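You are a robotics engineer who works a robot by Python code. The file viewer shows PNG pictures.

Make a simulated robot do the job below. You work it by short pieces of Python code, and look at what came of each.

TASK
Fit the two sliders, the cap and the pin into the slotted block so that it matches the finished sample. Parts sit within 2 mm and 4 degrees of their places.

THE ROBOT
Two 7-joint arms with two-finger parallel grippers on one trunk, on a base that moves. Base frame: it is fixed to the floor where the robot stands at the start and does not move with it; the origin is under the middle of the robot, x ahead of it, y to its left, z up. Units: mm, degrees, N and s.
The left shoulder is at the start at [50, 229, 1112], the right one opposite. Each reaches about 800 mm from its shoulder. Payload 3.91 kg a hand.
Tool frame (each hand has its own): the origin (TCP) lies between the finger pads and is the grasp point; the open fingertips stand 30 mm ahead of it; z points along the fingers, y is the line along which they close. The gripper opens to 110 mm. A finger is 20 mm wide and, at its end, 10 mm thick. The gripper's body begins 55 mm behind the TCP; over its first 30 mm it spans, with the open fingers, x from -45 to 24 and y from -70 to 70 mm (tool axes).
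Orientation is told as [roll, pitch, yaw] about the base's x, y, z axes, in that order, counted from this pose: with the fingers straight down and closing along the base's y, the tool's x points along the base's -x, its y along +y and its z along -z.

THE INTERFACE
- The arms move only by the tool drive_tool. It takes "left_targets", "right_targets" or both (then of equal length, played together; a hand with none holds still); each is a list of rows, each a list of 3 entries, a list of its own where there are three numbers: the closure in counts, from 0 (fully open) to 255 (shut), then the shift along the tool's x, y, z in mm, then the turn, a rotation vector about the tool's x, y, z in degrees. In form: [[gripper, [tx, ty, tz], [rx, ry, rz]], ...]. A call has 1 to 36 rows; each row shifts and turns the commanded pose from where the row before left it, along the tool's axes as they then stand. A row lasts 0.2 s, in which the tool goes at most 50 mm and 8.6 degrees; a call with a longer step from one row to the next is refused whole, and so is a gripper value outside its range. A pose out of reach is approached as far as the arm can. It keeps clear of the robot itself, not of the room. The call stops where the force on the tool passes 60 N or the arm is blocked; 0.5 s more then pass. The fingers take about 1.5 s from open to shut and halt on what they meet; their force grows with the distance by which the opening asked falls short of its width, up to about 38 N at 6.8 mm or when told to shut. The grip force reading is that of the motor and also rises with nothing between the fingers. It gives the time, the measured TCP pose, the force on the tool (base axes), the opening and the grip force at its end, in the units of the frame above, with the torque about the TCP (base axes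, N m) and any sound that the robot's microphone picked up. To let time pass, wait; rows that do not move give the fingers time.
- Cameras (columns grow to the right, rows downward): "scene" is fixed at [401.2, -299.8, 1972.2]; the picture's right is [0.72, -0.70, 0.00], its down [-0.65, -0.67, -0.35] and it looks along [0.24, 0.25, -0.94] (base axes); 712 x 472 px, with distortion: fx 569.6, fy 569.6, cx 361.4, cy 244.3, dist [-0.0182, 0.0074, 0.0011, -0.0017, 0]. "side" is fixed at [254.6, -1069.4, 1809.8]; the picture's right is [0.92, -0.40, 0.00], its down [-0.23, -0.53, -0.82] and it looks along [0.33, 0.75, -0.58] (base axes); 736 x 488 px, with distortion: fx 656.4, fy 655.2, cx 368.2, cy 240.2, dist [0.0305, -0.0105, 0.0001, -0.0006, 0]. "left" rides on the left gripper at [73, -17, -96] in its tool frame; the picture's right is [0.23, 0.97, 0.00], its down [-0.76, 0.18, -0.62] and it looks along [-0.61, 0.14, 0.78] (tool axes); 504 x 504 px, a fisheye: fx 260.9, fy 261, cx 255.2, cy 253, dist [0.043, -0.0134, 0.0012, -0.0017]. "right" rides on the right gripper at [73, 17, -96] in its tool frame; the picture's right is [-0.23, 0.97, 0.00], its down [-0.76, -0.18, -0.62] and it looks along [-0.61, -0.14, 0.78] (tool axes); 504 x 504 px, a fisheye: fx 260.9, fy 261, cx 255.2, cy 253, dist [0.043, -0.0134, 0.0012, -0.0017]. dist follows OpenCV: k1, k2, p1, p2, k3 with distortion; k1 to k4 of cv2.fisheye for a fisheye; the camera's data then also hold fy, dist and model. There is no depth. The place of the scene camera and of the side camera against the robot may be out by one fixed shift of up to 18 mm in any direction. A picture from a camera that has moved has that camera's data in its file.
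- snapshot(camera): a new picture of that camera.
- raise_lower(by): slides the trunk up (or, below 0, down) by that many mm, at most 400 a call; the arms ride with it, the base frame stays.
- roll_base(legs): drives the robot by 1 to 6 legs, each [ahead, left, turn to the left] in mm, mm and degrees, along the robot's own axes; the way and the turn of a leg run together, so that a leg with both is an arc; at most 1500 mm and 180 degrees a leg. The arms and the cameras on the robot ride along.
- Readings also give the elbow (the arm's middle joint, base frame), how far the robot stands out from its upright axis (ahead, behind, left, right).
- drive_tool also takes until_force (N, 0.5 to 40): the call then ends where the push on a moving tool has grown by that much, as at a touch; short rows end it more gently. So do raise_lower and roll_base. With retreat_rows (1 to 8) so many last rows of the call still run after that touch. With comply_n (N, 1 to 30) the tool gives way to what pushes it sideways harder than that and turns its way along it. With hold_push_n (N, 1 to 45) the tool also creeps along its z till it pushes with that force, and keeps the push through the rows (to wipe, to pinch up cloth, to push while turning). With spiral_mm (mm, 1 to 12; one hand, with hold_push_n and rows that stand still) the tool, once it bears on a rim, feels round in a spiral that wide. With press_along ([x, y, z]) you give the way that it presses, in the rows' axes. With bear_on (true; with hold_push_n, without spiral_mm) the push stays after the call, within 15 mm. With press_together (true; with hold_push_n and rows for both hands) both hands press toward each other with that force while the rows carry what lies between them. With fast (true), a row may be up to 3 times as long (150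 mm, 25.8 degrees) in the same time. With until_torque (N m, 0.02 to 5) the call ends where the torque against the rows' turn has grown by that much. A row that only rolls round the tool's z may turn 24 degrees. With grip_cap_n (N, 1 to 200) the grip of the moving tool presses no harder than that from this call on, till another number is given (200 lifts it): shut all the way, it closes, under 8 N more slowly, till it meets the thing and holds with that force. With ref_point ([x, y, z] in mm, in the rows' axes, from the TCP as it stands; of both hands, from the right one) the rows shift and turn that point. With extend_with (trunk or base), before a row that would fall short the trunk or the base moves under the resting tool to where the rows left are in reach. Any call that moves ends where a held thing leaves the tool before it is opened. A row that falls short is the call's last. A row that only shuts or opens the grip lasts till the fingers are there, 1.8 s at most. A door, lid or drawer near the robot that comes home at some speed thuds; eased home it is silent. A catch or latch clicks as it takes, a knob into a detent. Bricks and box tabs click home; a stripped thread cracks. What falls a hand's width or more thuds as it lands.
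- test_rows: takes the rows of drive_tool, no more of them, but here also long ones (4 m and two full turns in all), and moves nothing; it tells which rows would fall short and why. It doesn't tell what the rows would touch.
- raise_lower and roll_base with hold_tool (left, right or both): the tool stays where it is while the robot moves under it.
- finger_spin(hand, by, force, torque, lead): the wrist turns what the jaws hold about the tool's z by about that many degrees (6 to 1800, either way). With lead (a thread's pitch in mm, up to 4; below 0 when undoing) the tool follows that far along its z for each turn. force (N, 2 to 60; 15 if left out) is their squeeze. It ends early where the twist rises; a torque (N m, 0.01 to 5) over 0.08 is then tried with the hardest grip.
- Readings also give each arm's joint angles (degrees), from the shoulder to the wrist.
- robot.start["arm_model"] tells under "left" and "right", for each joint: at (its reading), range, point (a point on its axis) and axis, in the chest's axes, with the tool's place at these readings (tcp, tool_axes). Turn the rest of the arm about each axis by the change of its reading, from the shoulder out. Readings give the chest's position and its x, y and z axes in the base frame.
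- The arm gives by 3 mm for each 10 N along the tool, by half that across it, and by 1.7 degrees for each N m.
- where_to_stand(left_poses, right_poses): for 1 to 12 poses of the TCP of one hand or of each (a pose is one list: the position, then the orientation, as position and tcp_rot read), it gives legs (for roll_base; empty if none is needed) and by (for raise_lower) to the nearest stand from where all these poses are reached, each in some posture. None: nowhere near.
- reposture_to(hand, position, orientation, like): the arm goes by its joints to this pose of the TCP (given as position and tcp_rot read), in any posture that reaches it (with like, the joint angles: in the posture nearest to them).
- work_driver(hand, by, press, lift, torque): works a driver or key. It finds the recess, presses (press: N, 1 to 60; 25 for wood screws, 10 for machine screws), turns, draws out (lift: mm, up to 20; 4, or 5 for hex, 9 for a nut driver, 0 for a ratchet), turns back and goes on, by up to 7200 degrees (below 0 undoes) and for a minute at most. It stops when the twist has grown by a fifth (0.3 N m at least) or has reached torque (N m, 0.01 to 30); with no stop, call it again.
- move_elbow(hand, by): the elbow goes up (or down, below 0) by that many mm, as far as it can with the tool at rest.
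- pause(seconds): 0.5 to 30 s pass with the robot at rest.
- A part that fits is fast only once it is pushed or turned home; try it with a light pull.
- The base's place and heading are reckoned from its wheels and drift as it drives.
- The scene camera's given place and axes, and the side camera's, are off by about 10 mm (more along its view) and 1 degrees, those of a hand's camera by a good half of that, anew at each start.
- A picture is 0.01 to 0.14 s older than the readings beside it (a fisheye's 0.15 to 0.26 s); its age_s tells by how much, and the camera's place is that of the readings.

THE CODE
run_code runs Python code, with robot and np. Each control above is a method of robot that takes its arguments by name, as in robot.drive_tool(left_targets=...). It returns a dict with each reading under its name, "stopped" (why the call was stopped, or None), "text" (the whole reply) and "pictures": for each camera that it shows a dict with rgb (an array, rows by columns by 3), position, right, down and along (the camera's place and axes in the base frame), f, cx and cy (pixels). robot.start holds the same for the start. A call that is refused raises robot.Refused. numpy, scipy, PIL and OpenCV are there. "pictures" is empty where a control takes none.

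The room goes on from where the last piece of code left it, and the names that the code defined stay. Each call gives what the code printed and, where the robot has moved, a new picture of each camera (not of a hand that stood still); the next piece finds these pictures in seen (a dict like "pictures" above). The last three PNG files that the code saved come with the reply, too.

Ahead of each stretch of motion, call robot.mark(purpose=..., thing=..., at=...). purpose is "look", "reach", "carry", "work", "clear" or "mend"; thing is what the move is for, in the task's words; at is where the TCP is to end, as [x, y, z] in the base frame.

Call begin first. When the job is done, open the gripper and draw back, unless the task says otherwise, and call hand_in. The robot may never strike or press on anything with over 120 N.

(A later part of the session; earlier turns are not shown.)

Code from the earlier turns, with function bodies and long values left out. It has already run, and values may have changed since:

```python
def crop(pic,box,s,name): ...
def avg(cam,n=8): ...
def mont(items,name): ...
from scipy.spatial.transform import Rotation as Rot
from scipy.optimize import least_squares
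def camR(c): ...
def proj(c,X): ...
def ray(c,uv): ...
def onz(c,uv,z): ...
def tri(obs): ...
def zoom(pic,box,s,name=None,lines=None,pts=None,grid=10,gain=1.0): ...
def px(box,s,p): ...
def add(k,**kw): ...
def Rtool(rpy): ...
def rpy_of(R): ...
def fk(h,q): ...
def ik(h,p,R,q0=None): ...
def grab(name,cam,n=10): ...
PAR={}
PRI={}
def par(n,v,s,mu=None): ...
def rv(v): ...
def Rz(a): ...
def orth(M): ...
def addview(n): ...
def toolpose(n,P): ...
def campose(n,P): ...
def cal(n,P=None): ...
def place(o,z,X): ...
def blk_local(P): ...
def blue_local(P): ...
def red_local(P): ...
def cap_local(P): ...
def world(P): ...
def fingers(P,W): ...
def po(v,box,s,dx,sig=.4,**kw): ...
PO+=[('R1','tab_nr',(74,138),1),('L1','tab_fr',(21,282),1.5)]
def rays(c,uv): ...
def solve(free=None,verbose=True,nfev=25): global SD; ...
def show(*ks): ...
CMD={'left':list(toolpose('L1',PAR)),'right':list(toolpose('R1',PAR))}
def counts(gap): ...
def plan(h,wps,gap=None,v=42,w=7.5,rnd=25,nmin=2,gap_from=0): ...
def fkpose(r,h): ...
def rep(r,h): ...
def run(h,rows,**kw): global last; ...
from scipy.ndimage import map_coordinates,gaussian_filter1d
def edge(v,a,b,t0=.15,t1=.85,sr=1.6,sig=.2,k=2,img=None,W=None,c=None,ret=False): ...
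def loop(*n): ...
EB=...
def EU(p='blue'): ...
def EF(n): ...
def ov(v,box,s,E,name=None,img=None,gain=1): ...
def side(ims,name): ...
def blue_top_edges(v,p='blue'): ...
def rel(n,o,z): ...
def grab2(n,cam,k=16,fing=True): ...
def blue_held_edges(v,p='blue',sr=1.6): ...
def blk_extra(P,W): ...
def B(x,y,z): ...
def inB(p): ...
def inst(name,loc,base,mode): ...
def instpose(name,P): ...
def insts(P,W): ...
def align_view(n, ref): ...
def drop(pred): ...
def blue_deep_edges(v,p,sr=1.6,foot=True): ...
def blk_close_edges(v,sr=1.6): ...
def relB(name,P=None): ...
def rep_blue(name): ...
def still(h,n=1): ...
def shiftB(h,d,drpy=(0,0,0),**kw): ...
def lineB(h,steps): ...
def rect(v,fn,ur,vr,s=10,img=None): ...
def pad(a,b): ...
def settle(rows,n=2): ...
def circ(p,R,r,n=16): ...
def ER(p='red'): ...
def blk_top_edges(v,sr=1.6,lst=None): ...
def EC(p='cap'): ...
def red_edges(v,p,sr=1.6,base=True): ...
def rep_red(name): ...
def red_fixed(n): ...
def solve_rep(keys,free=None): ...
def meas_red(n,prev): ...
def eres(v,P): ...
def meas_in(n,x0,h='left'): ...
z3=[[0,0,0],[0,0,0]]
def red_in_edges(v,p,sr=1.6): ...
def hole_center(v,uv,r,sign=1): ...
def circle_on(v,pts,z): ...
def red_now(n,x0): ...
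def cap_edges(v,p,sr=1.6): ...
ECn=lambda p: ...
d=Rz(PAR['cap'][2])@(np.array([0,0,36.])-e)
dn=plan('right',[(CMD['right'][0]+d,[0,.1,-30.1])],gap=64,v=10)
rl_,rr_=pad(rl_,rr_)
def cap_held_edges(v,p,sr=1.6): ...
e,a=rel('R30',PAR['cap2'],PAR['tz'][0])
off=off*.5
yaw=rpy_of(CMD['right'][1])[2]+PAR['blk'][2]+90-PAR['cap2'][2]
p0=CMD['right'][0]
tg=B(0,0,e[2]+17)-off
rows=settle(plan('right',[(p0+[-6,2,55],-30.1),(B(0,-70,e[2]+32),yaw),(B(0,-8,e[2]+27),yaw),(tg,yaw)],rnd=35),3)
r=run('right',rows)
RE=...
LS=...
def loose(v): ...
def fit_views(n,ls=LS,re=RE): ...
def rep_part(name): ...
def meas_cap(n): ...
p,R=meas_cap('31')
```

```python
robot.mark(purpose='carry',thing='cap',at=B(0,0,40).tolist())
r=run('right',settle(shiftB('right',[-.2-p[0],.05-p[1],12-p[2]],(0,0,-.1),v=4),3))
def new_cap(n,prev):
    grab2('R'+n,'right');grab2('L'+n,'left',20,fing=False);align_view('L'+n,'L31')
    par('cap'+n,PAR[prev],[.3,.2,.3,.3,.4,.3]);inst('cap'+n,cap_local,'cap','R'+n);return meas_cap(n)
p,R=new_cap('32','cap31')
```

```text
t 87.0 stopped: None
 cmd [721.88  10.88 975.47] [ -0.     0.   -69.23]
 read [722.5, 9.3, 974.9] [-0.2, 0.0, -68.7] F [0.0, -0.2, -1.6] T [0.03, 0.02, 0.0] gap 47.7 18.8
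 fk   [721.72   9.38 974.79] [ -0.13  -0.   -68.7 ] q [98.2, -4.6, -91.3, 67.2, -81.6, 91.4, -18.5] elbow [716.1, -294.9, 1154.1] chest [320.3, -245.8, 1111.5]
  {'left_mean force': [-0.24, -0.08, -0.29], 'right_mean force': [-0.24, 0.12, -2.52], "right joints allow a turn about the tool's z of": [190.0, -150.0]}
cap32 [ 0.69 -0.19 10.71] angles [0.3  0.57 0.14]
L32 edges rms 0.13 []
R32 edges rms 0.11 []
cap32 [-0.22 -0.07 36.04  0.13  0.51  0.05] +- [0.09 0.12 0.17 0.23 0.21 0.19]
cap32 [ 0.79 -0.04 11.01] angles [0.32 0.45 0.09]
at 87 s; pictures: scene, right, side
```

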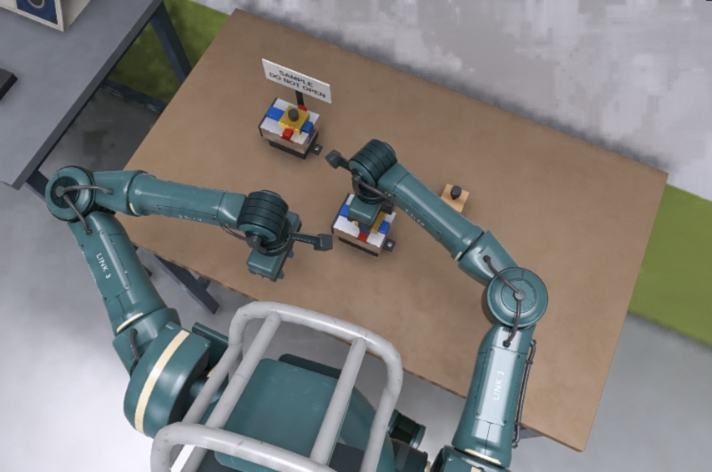

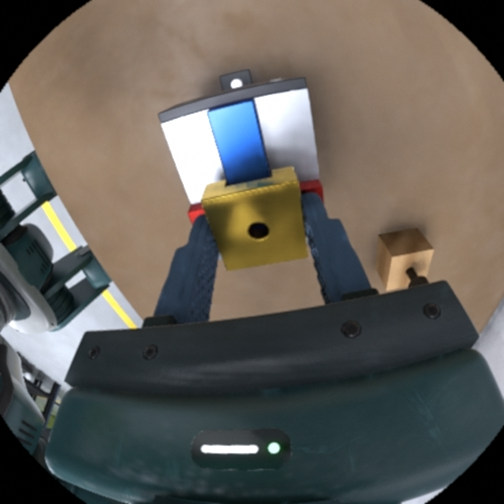

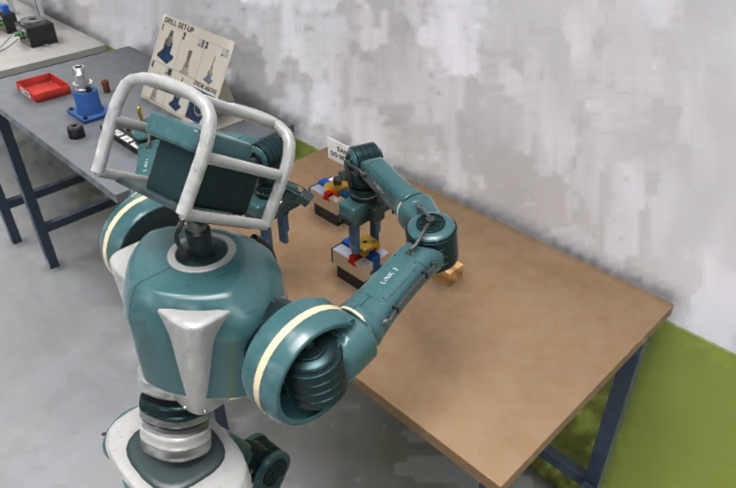

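```python
robot.mark(purpose='carry',thing='cap',at=B(0,0,41).tolist())
Rk=CMD['right'][1]
r=run('right',settle(lineB('right',[[-.7,.05,-.3],[0,0,-1],[0,0,-1.5],[0,0,-1.7],[0,0,-1.2]]),3),until_force=3.5);CMD['right'][1]=Rk
p,R=new_cap('33','cap32')
ov('L33',(10,0,170,125),6,[],'b.png')
```

```text
t 88.8 stopped: None
 cmd [721.21  10.67 969.77] [ -0.     0.   -69.23]
 read [720.1, 9.0, 970.5] [-0.1, 0.0, -69.1] F [-0.9, 0.8, -1.1] T [0.02, -0.04, 0.06] gap 47.7 19.2
 fk   [720.27   9.21 968.84] [ -0.04  -0.02 -69.07] q [97.7, -4.5, -91.7, 67.8, -82.0, 90.8, -17.7] elbow [717.8, -291.0, 1152.7] chest [320.2, -245.8, 1111.5]
  {'left_mean force': [-0.2, 0.27, 0.0], 'right_mean force': [-0.13, 0.02, -1.3], "right joints allow a turn about the tool's z of": [190.0, -150.0]}
cap33 [-0.5  -0.08  5.12] angles [ 0.19  0.52 -0.29]
L33 edges rms 0.14 []
R33 edges rms 0.16 []
cap33 [-0.06 -0.   36.29  0.16  0.4   0.04] +- [0.1  0.13 0.17 0.23 0.22 0.19]
cap33 [-0.35  0.07  5.46] angles [ 0.21  0.37 -0.39]
at 89 s; pictures: scene, right, side, b.png
```

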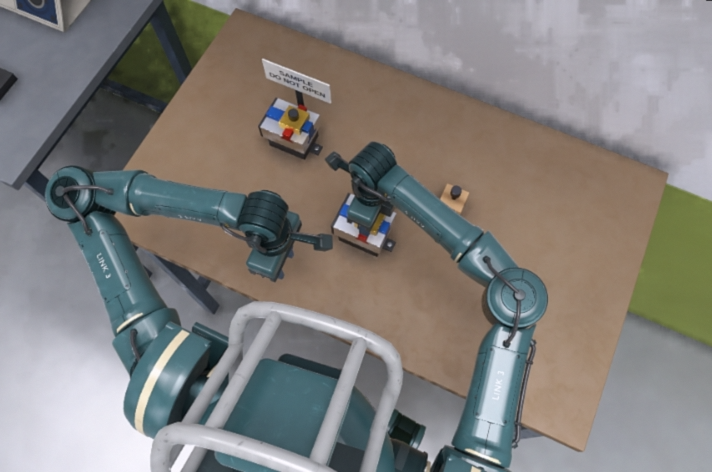

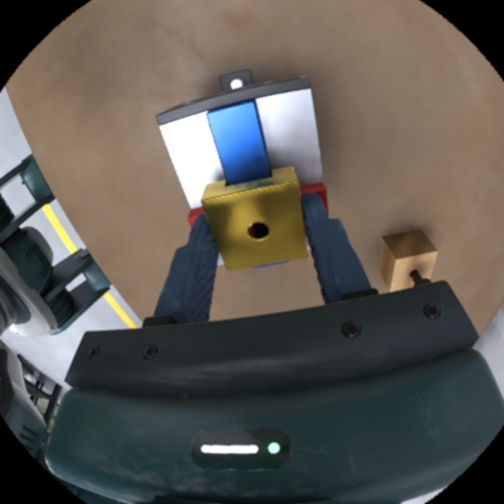

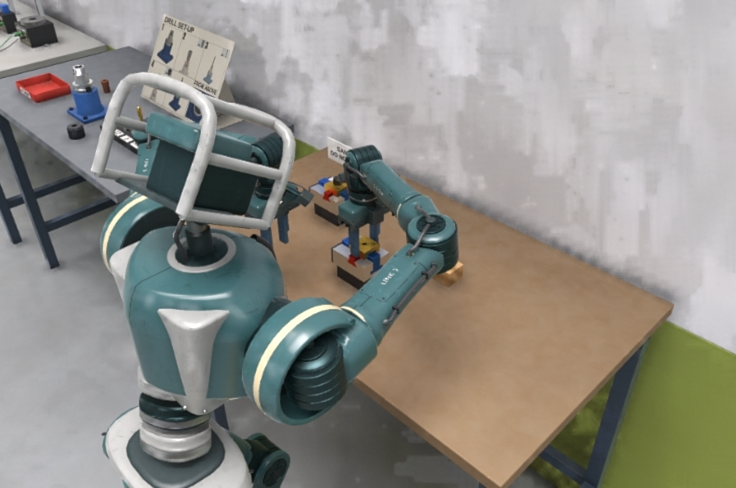

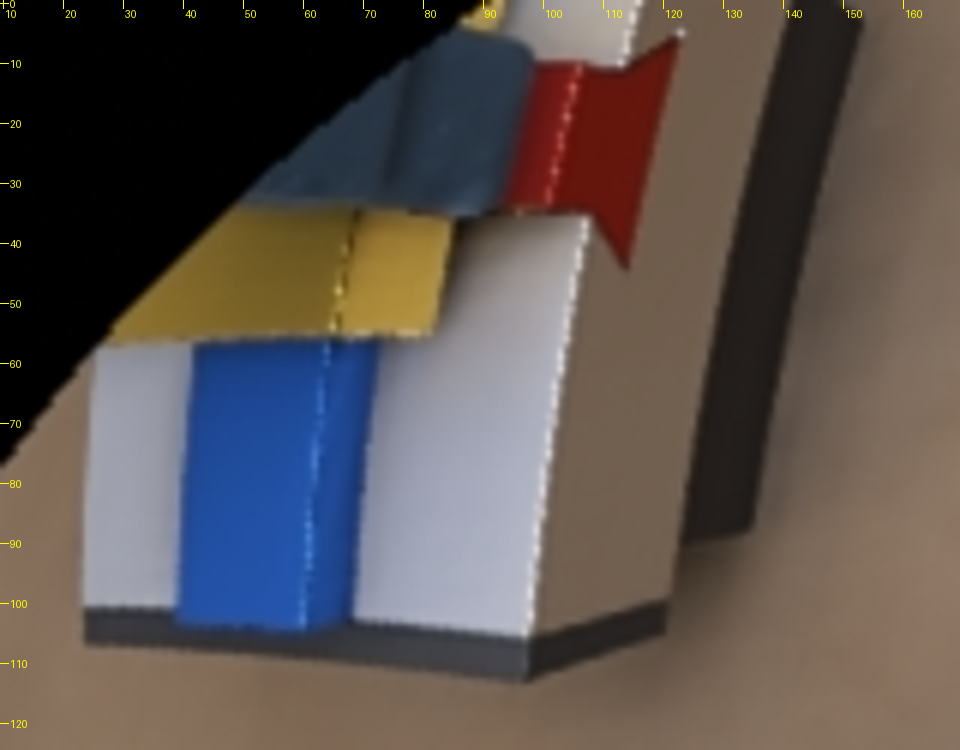

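```python
robot.mark(purpose='clear',thing='cap',at=B(0,0,66).tolist())
go=counts(58)
rows=[[255,[0,0,-.5],[0,0,0]],[go,*z3],[go,*z3]]+[[go,[0,0,-s],[0,0,0]] for s in(4,9,8,4)]
r=run('right',settle(rows,1))
n='34';grab2('R'+n,'right');grab2('L'+n,'left',20,fing=False);align_view('L'+n,'L31');fit_views(n)
par('capH',[-.35,.07,0,0,0,89.7],[1.2,1.2,1,1,1,2]);inst('capH',cap_local,'cap','blk')
side([ov('R34',(150,60,350,260),4,EC('capH')+EB),ov('L34',(10,0,150,125),6,EC('capH')+ECn('capH')+ER('redH'))],'a.png')
```

```text
t 90.7 stopped: None
 cmd [721.21  10.67 995.27] [ -0.     0.   -69.23]
 read [720.5, 10.1, 994.9] [-0.1, 0.0, -69.1] F [0.5, -0.1, 0.2] T [0.01, 0.0, -0.03] gap 57.7 0.2
 fk   [719.78  10.08 994.66] [  0.01   0.05 -69.04] q [100.0, -4.9, -90.0, 66.6, -80.5, 93.1, -18.2] elbow [715.5, -289.7, 1166.7] chest [320.1, -245.8, 1111.5]
  {"right joints allow a turn about the tool's z of": [190.0, -150.0]}
at 91 s; pictures: scene, right, side, a.png
```

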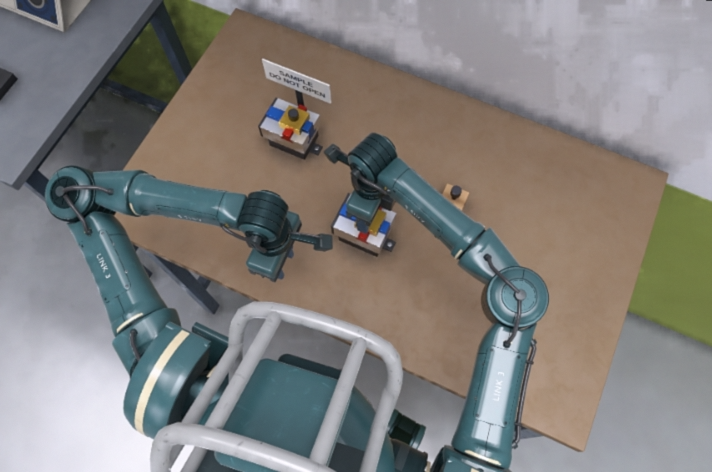

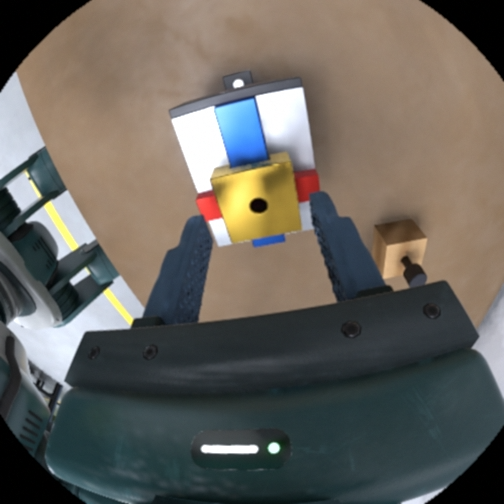

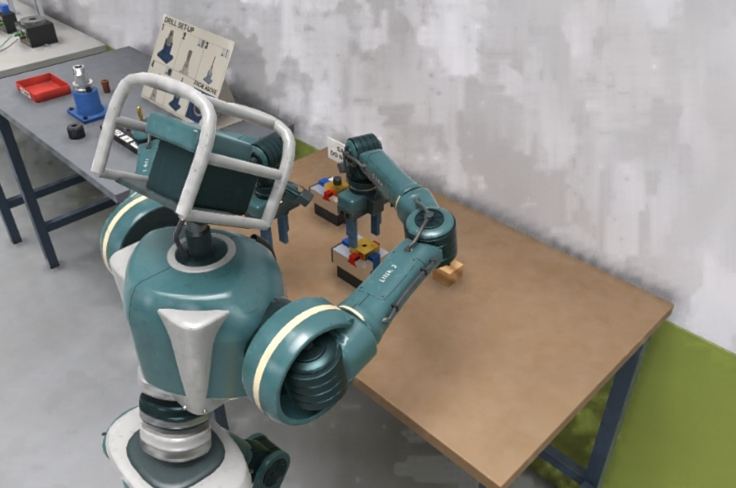

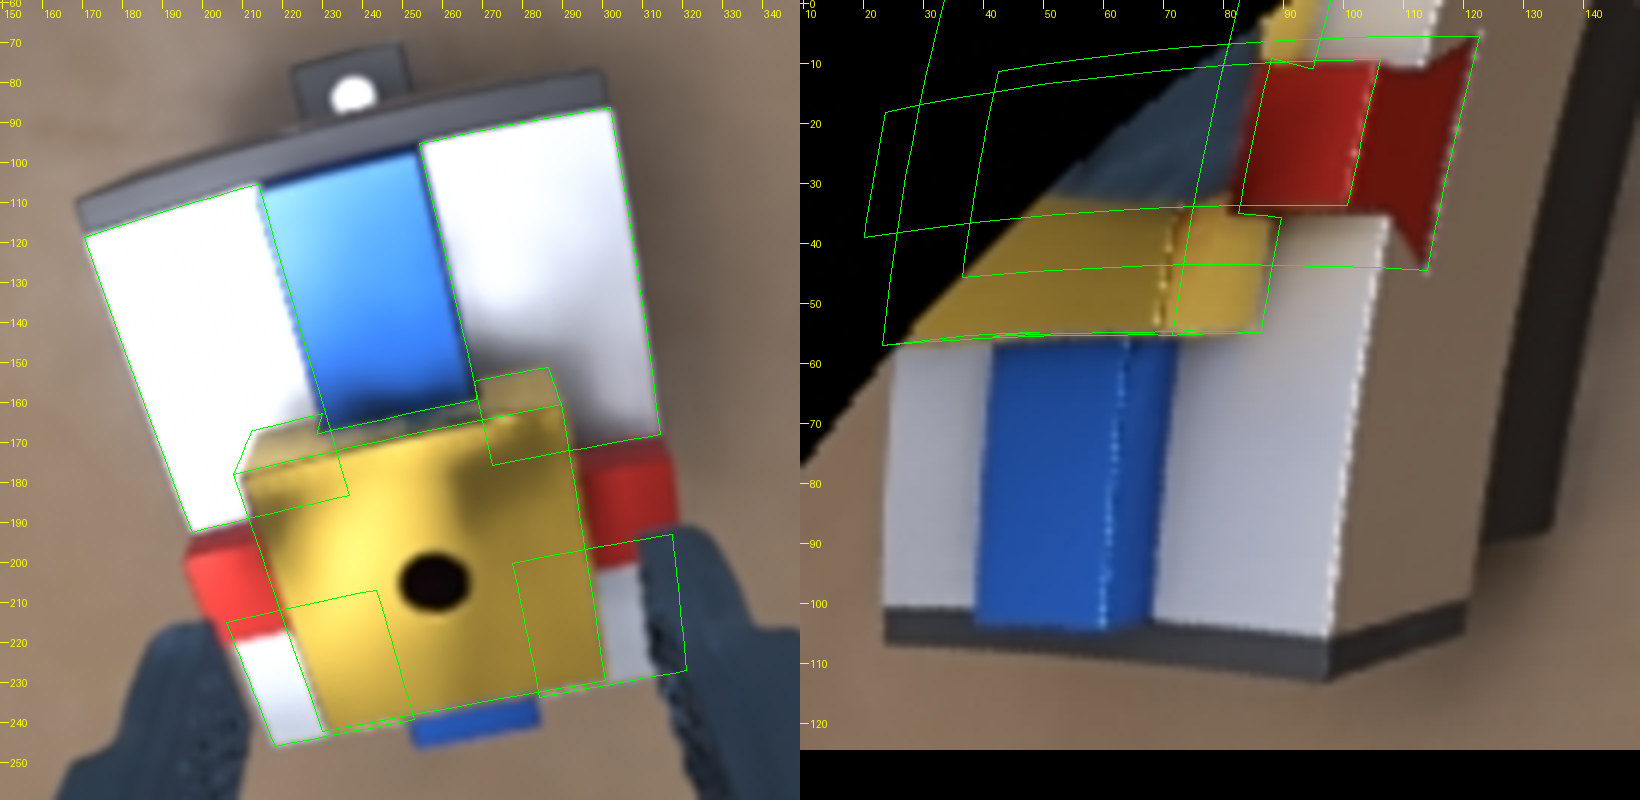

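```python
def capH_edges(n,p='capH'):
    v='R'+n
    edge(v,p+'_2',p+'_3',.1,.9,k=3);edge(v,p+'_2',p+'_1',.05,.7,k=3);edge(v,p+'_3',p+'_4',.05,.9,k=3);edge(v,p+'_b4',p+'_w4',.25,.75,k=1)
    edge('L'+n,p+'_4',p+'_1',.1,.8,k=3,sr=2.5,sig=.3);edge('L'+n,p+'_b4',p+'_n4',.2,.8,sr=2.5,sig=.3)
capH_edges('34');c,pts=hole_center('R34',(257.7,204.7),8.2);PO.append(('R34','capH_hole',c,.3))
par('redI',PAR['redH'],[1,.4,.3,.2,.2,.4]);inst('redI',red_local,'red','blk')
edge('L34','redI_bl','redI_bfl',.2,.8,sig=.3);edge('R34','redI_tnr','redI_tfr',.5,.9,k=1,sig=.3);edge('R34','redI_tnl','redI_tfl',.4,.9,k=1,sig=.3);edge('R34','redI_tnl','redI_tnr',.05,.15,k=1,sig=.3);edge('R34','redI_tnl','redI_tnr',.85,.9,k=1,sig=.3)
solve_rep(['R34','L34'],['v_R34','v_L34','capH','redI']);show('capH','redI','redH','blueH','pin','hold')
X,r_=circle_on('R34',pts,B(0,0,PAR['capH'][2]+18.46)[2]);print('cap hole',inB(X),r_)
def pinlines(top,R=np.eye(3),rh=10,hh=18,rs=4.5,L=35):
    top=np.array(top);z=R[:,2];return circ(top,R,rh)+circ(top-hh*z,R,rh)+circ(top-L*z,R,rs)
ims=[]
for v,box in(('R9',(415,195,495,270)),('R11',(425,160,504,235)),('R4',(420,135,500,205))):
    ims.append(zoom(cal(v),box,7,lines=pinlines(world(PAR)['pin_top']),gain=1.5))
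side(ims,'a.png')
```

```text
L34 edges rms 0.12 []
R34 pts rms 0.06 []
R34 edges rms 0.19 []
capH [-0.06  0.37  1.01  1.05 -0.26 90.21] +- [0.21 0.16 0.24 0.66 0.51 0.27]
redI [  0.11   0.43 -11.37  -0.01   0.09   0.22] +- [0.17 0.27 0.23 0.2  0.2  0.37]
redH [ -0.44   0.1  -11.5    0.01   0.03   0.08] +- None
blueH [ -0.13   0.2  -31.56   0.04  -0.04  89.81] +- None
pin [897.99 -59.06  73.88] +- None
hold [897.65 -58.99  21.22  25.11  38.43] +- None
cap hole [ 0.2   0.17 19.47] 5.3290025971629325
at 91 s; pictures: a.png
```

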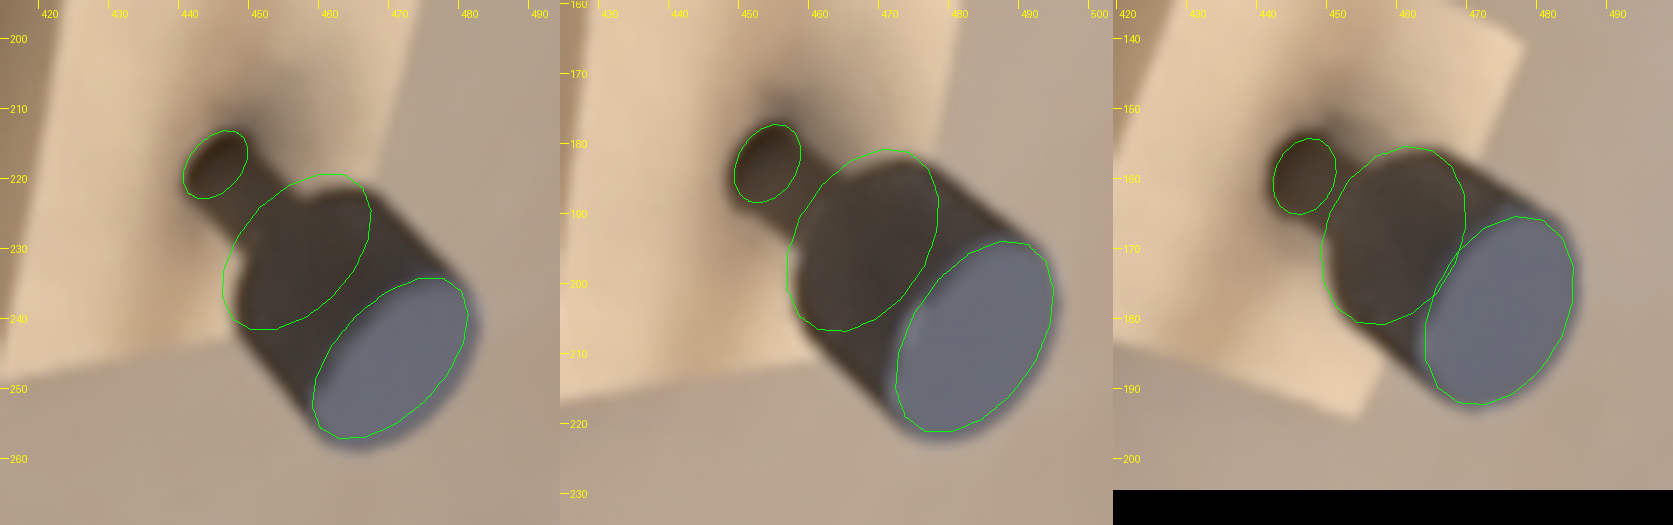

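```python
off=toolpose('R34',PAR)[0]-CMD['right'][0];print(off)
top=world(PAR)['pin_top']+[0,0,1];tg=top+[0,0,46]-off;p0=CMD['right'][0]
robot.mark(purpose='reach',thing='pin',at=(top+[0,0,14]).tolist())
r=run('right',settle(plan('right',[(np.r_[tg[:2],p0[2]],-69.2),(tg,-69.2)],gap=40,rnd=40),2))
R35=grab2('R35','right');loose('R35');S35=grab('S35','scene',4);D35=grab('D35','side',4);L35=grab2('L35','left',20,fing=False)
W=world(PAR);HL=[(W[a],W[b]) for a,b in loop('hold_1','hold_2','hold_3','hold_4')]
side([zoom(cal('R35'),(200,130,320,250),7,gain=1.4),zoom(cal('R35'),(200,130,320,250),7,lines=pinlines(top)+HL,gain=1.4)],'a.png')
```

```text
[-0.82 -0.26 -1.95]
t 92.7 stopped: None
 cmd [898.8  -58.8  971.62] [ -0.    0.  -69.2]
 read [899.5, -60.5, 972.1] [0.0, -0.4, -69.0] F [0.3, 0.2, -0.1] T [0.02, -0.02, 0.0] gap 39.9 0.1
 fk   [898.53 -59.17 969.93] [ -0.02  -0.33 -69.01] q [95.9, -1.9, -92.9, 35.7, -84.3, 93.2, -52.4] elbow [723.5, -302.5, 1142.6] chest [320.2, -245.9, 1111.5]
  {'left_mean force': [-0.26, 0.14, 0.37], 'right_mean force': [0.09, -0.57, 0.2], "right joints allow a turn about the tool's z of": [220.0, -120.0]}
at 93 s; pictures: scene, right, side, a.png
```

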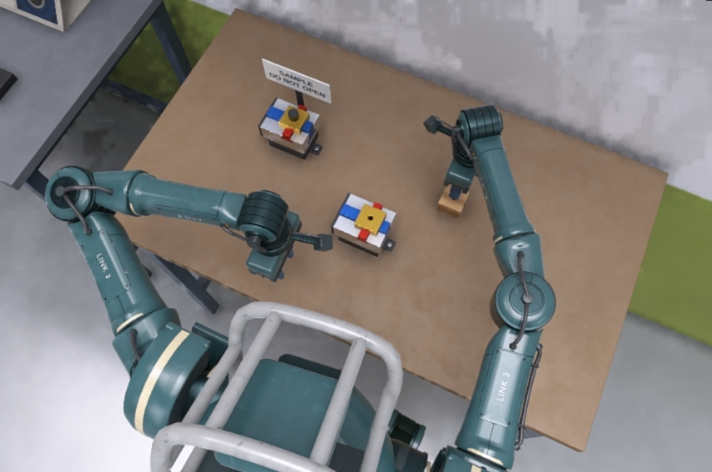

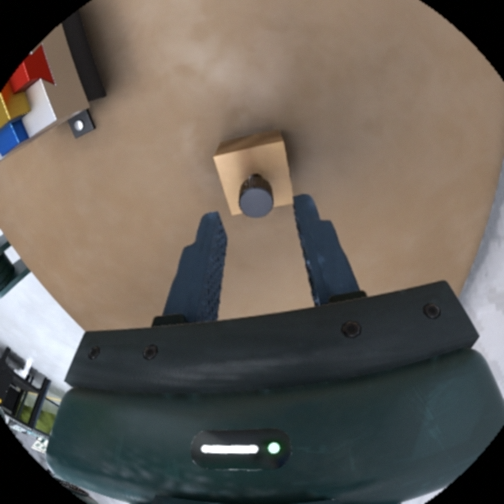

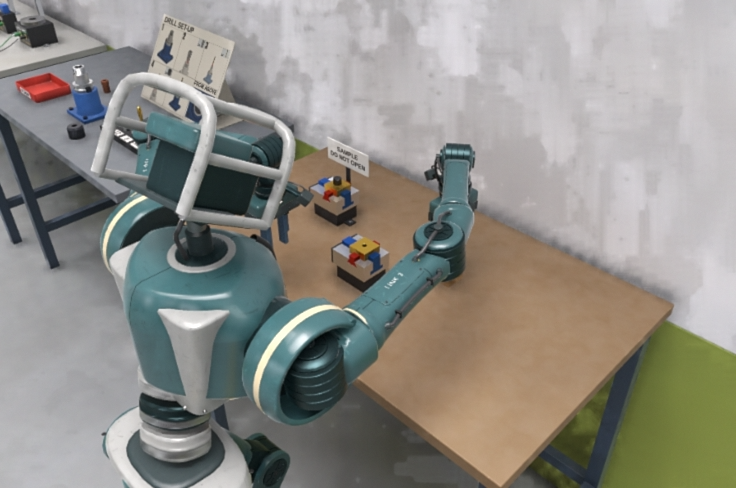

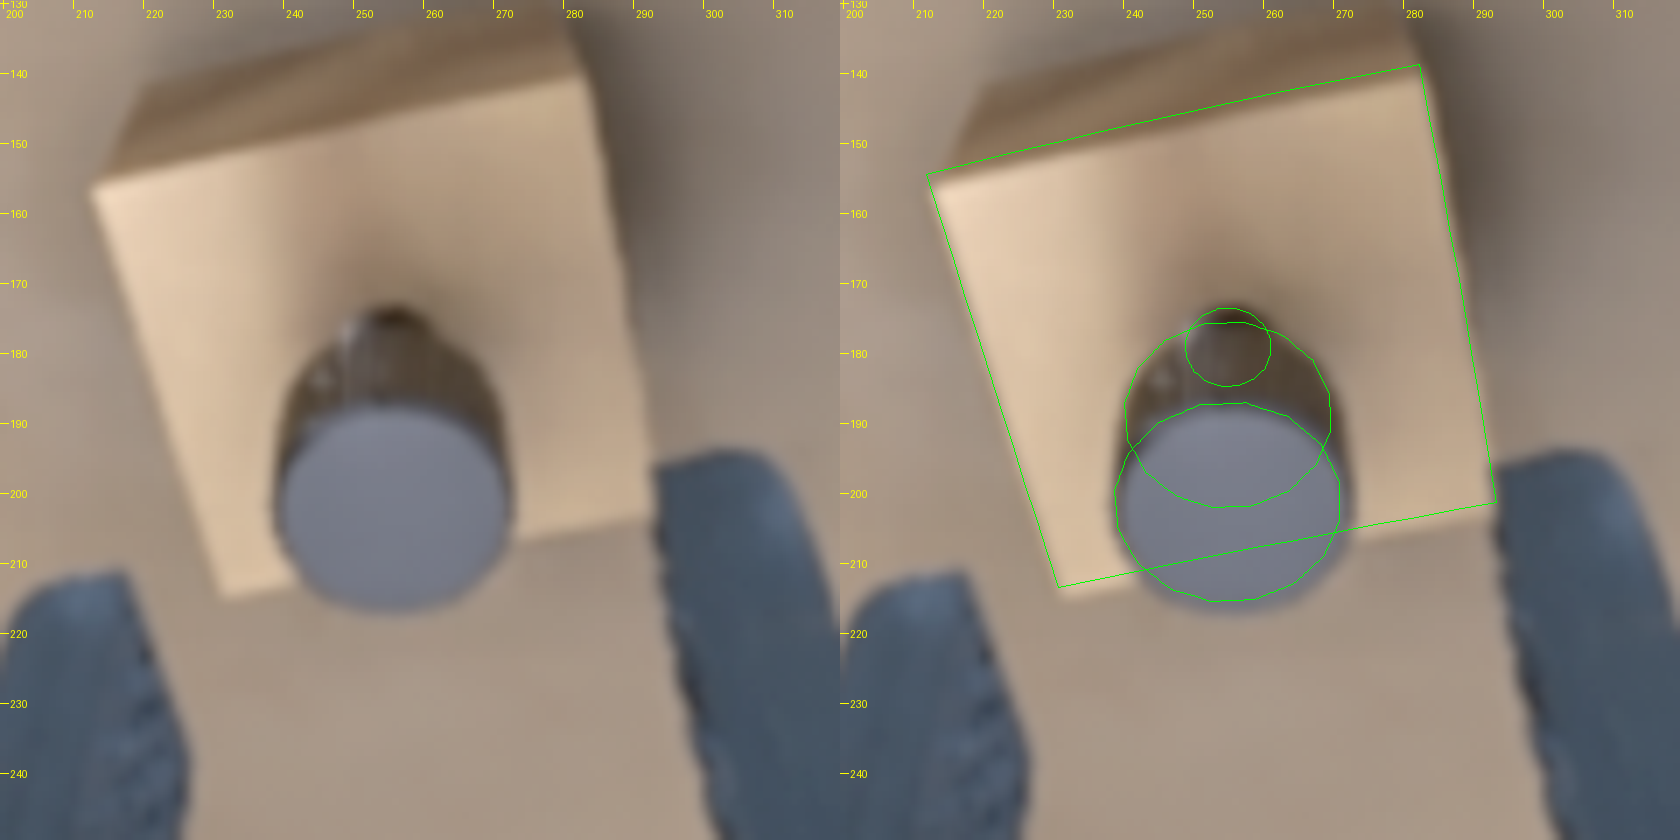

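```python
for a,b,t0,t1 in(('1','2',.1,.9),('4','1',.1,.9),('4','3',.1,.8),('2','3',.72,.9)):edge('R35','hold_'+a,'hold_'+b,t0,t1,sr=3)
for v in('R9','R11','R10'):
    for a,b,t0,t1 in(('1','2',.1,.9),('4','1',.1,.9),('4','3',.1,.4),('2','3',.1,.7)):edge(v,'hold_'+a,'hold_'+b,t0,t1,sr=2,sig=.3)
solve_rep(['R35','R9','R11','R10'],['v_R35','hold','v_R4','v_R11']);show('hold','v_R35')
A64=np.linspace(0,2*np.pi,180,endpoint=False);C64=np.c_[np.cos(A64),np.sin(A64),0*A64]
def headpts(top,R,r,h,b=1.):
    return np.vstack([top+(C64*rr+[0,0,-z])@R.T for rr,z in((r-b,0),(r,b),(r,h-b),(r-b,h))])
def sil_meas(c,X,angs,sr=2.5):
    q=proj(c,X);im=c['rgb'].astype(float);out=[]
    for a in np.radians(angs):
        n=np.array([np.cos(a),np.sin(a)]);p=q[np.argmax(q@n)];s=np.arange(-sr-2,sr+2,.1);Q=p+s[:,None]*n
        pr=np.stack([map_coordinates(im[...,ch],[Q[:,1],Q[:,0]],order=1) for ch in range(3)],1);g=np.linalg.norm(gaussian_filter1d(pr,6,axis=0,order=1),axis=1)*(abs(s)<=sr);j=np.argmax(g)
        if abs(s[j])<sr-.15:out.append(np.r_[n,Q[j]@n])
    return np.array(out)
def sil_res(c,X,M):return (proj(c,X)@M[:,:2].T).max(0)-M[:,2]
cs_={v:cal(v) for v in('R35','R9','R10','R11','R4','R2')};x=np.r_[top,10.3,17.5]
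AN={'R35':list(range(-45,226,15)),'R9':list(range(-90,181,15)),'R10':list(range(-80,30,15)),'R11':list(range(-95,170,15)),'R4':list(range(-100,160,15)),'R2':list(range(-75,181,15))}
for it in range(2):
    M={v:sil_meas(c,headpts(x[:3],np.eye(3),*x[3:]),AN[v]) for v,c in cs_.items()}
    s=least_squares(lambda x:np.concatenate([sil_res(cs_[v],headpts(x[:3],np.eye(3),*x[3:]),M[v]) for v in M]),x,loss='soft_l1',f_scale=.3);x=s.x
print(x,x[2]-PAR['tz'][0],s.fun.std());PIN=x.copy();pt,Rt=toolpose('R35',PAR);print(Rt.T@(x[:3]-pt),rpy_of(Rt))
for v in('R9','R11'):
    c=cs_[v];P0=x[:3]-[0,0,29];d=P0-c['position'];t_=np.cross(d,[0,0,1]);t_/=np.linalg.norm(t_);s=np.arange(-8,8,.05);q=proj(c,P0+s[:,None]*t_);pr=map_coordinates(c['rgb'][...,0].astype(float),[q[:,1],q[:,0]],order=3);g=gaussian_filter1d(pr,6,order=1);print('shaft',s[np.argmin(g)],s[np.argmax(g)])
```

```text
R10 edges rms 0.13 []
R11 edges rms 0.07 []
R35 edges rms 0.10 []
R9 edges rms 0.37 [('blue9_t_near_l', 'blue9_t_n1_l', [0.5, -1.0, -0.1]), ('blue9_t_near_r', 'blue9_t_n1_r', [-1.0, 0.2]), ('blue9_t_n2_l', 'blue9_t_far_l', [0.4, 0.7]), ('hold_1', 'hold_2', [-0.7, -0.7])]
hold [897.41 -59.25  21.25  25.06  39.25] +- [0.15 0.08 0.2  0.05 0.14]
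v_R35 [-1.04 -0.28  1.09 -0.01 -0.01  0.02] +- [0.22 0.26 0.44 0.1  0.1  0.18]
[897.69 -59.07 924.35  10.79  17.27] 75.55093621849755 0.28903487048085025
[ 0.53 -0.99 46.64] [  0.01  -0.39 -68.99]
shaft -4.700000000000012 4.649999999999956
shaft -4.500000000000012 4.7999999999999545
at 93 s; pictures: none, as the robot has not moved
```

```python
d=PIN[:3]+[0,0,14.5]-pt
robot.mark(purpose='reach',thing='pin',at=(CMD['right'][0]+d).tolist())
r=run('right',settle(plan('right',[(CMD['right'][0]+d,-69.2)],gap=34,v=13),1)+[[255,*z3]]*2,grip_cap_n=22)
R36=grab2('R36','right');loose('R36')
def head_in_hand(v,x0,angs=list(range(30,151,12))+list(range(205,250,10))+list(range(295,335,10))):
    c=cal(v);pt,Rt=toolpose(v,PAR);F=Rt@np.diag([1.,-1,-1]);x=np.array(x0[:2],float);f=lambda x:headpts(pt+Rt@np.r_[x,x0[2]],F,*PIN[3:])
    for it in range(2):
        M=sil_meas(c,f(x),angs);s=least_squares(lambda x:sil_res(c,f(x),M),x,loss='soft_l1',f_scale=.3);x=s.x
    print('head in hand',x,s.fun.std());return np.r_[x,x0[2]]
hh=head_in_hand('R36',[0,0,14.5]);pt,Rt=toolpose('R36',PAR)
side([zoom(cal('R36'),(200,150,320,280),7,gain=1.5),zoom(cal('R36'),(200,150,320,280),7,lines=pinlines(pt+Rt@hh,rh=10.7,rs=4.65)+HL,gain=1.5)],'a.png')
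```

```text
t 95.0 stopped: None
 cmd [897.82 -58.95 939.48] [ -0.    0.  -69.2]
 read [898.0, -59.8, 939.3] [0.0, -0.4, -69.0] F [-0.7, -0.5, -0.1] T [0.04, 0.01, -0.02] gap 21.0 21.7
 fk   [896.67 -58.68 939.05] [ -0.02  -0.33 -69.01] q [93.1, -1.1, -93.8, 37.8, -85.3, 90.3, -51.2] elbow [729.4, -310.2, 1125.9] chest [320.2, -245.9, 1111.5]
  {'left_mean force': [0.03, -0.01, -0.25], 'right_mean force': [0.0, -0.01, 0.09], "right joints allow a turn about the tool's z of": [220.0, -120.0]}
head in hand [0.26 0.15] 0.2546234030745455
at 95 s; pictures: scene, right, side, a.png
```

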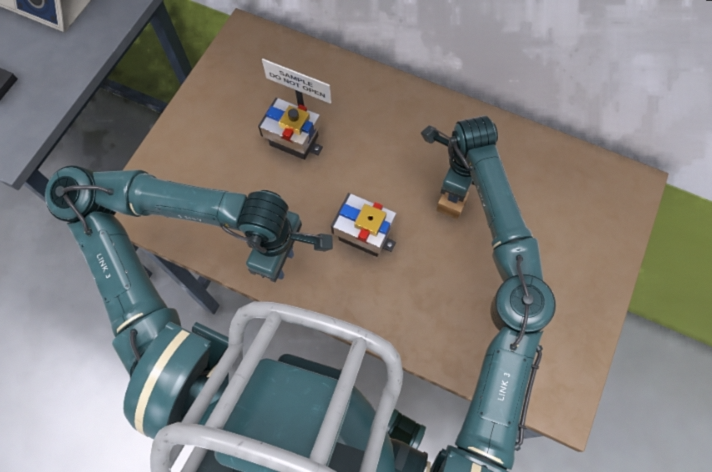

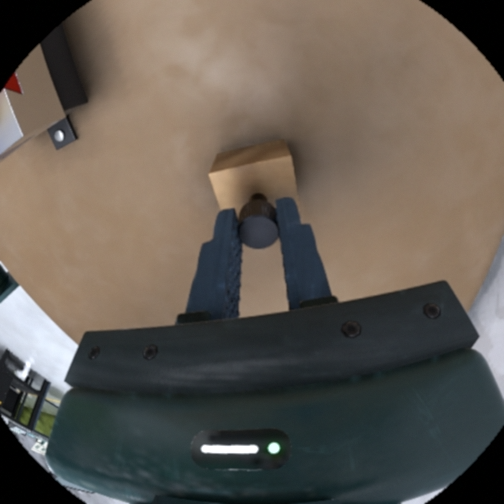

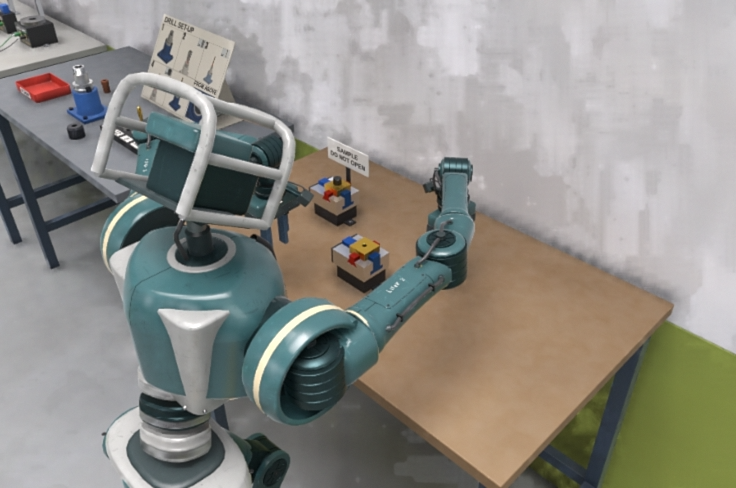

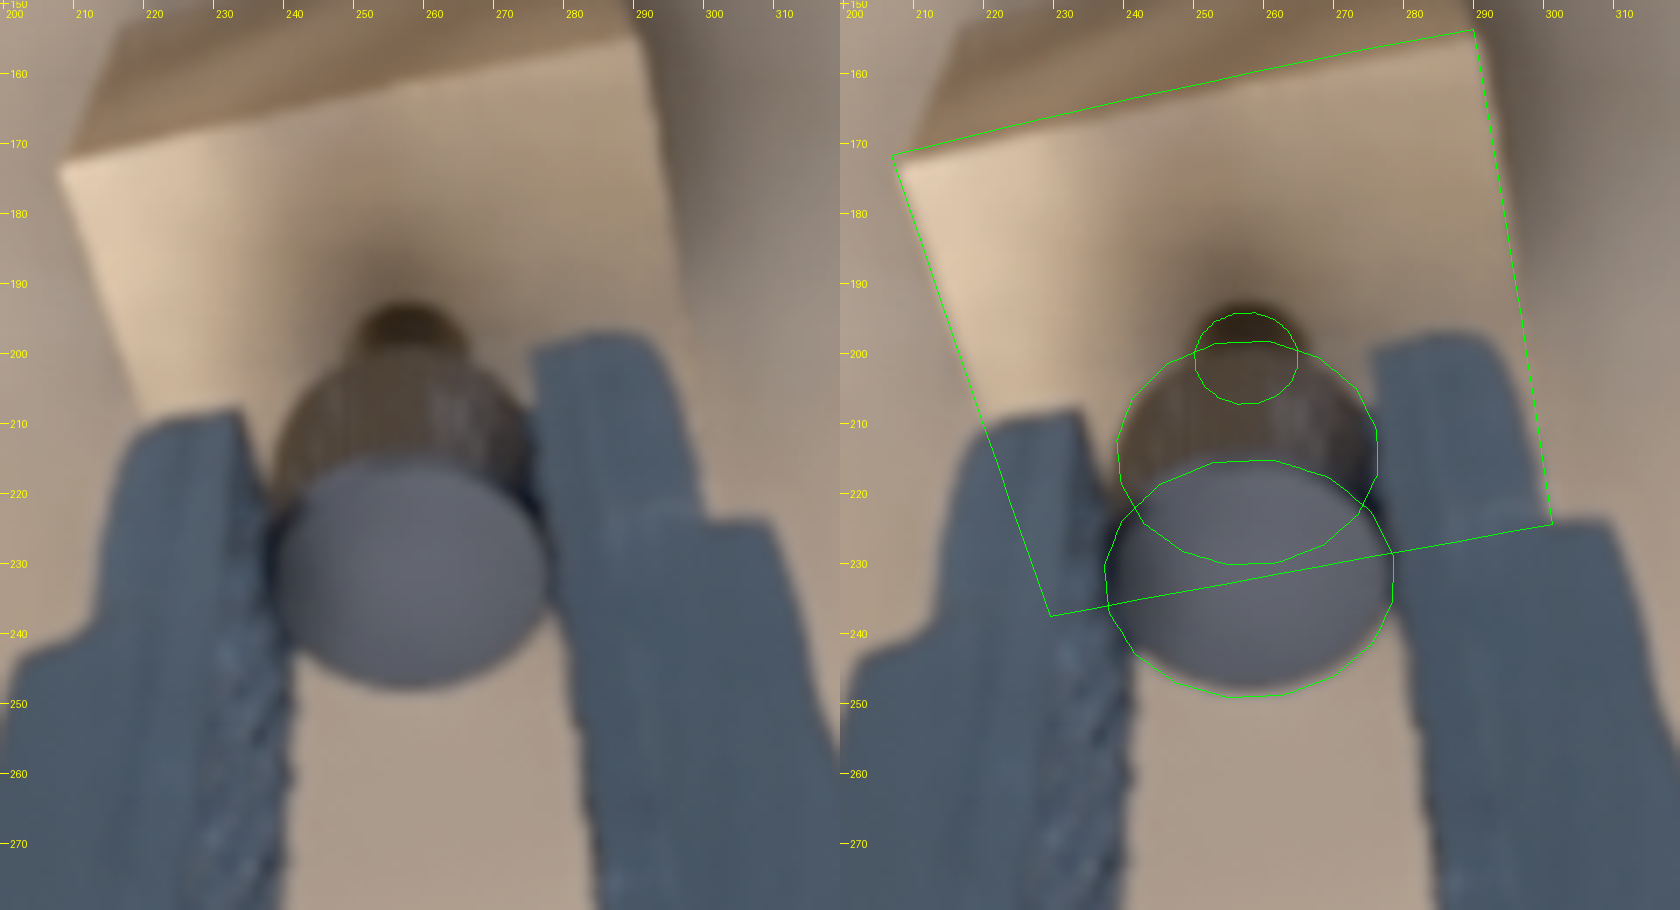

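```python
tg=B(0,.2,115.5)-np.array([-.82,-.26,-1.4]);p0=CMD['right'][0].copy()
up=lineB('right',[[0,0,s] for s in(4,9,13,16)])
CMD['right'][0]=p0+[0,0,42]
rows=plan('right',[(np.r_[p0[:2],tg[2]+6],-69.2),(tg+[0,0,6],-69.2),(tg,-69.2)],rnd=45,v=38)
CMD['right'][0]=p0
rows=settle(up+rows,3);print(len(rows),robot.test_rows(right_targets=rows)['text'])
robot.mark(purpose='carry',thing='pin',at=tg.tolist())
r=run('right',rows)
n='37';grab2('R'+n,'right',24);grab2('L'+n,'left',24,fing=False);align_view('L'+n,'L31');fit_views(n);D37=grab('D37','side',4)
pt,Rt=toolpose('R37',PAR);print(inB(pt),rpy_of(Rt));F=Rt@np.diag([1.,-1,-1])
pl=pinlines(pt+Rt@hh,F,rh=10.7,rs=4.65,L=73)+circ(B(.1,.25,19.5),np.eye(3),5.25)
side([zoom(cal('R37'),(215,150,305,260),7,gain=1.5),zoom(cal('R37'),(215,150,305,260),7,lines=pl,gain=1.5)],'a.png')
side([zoom(cal('D37'),(340,195,395,260),11,gain=1.3),zoom(cal('D37'),(340,195,395,260),11,lines=pl,gain=1.3),zoom(cal('L37'),(20,0,100,70),6,lines=pl,gain=1.3)],'b.png')
```

```text
16 every row is in reach
t 98.3 stopped: None
 cmd [ 721.35   10.03 1045.12] [ -0.    0.  -69.2]
 read [719.0, 7.6, 1045.5] [0.0, -0.4, -69.0] F [0.5, -0.2, -0.5] T [0.01, 0.01, 0.0] gap 21.0 21.8
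 fk   [ 719.34    8.86 1044.04] [  0.    -0.43 -69.  ] q [104.5, -6.0, -86.9, 63.2, -77.9, 98.2, -19.6] elbow [707.7, -287.9, 1189.1] chest [320.2, -245.8, 1111.5]
  {'left_mean force': [0.13, 0.11, -0.12], 'right_mean force': [-0.02, -0.31, -0.92], "right joints allow a turn about the tool's z of": [210.0, -150.0]}
[ -0.83   0.1  116.27] [  0.05  -0.28 -69.09]
at 98 s; pictures: scene, right, side, a.png, b.png
```

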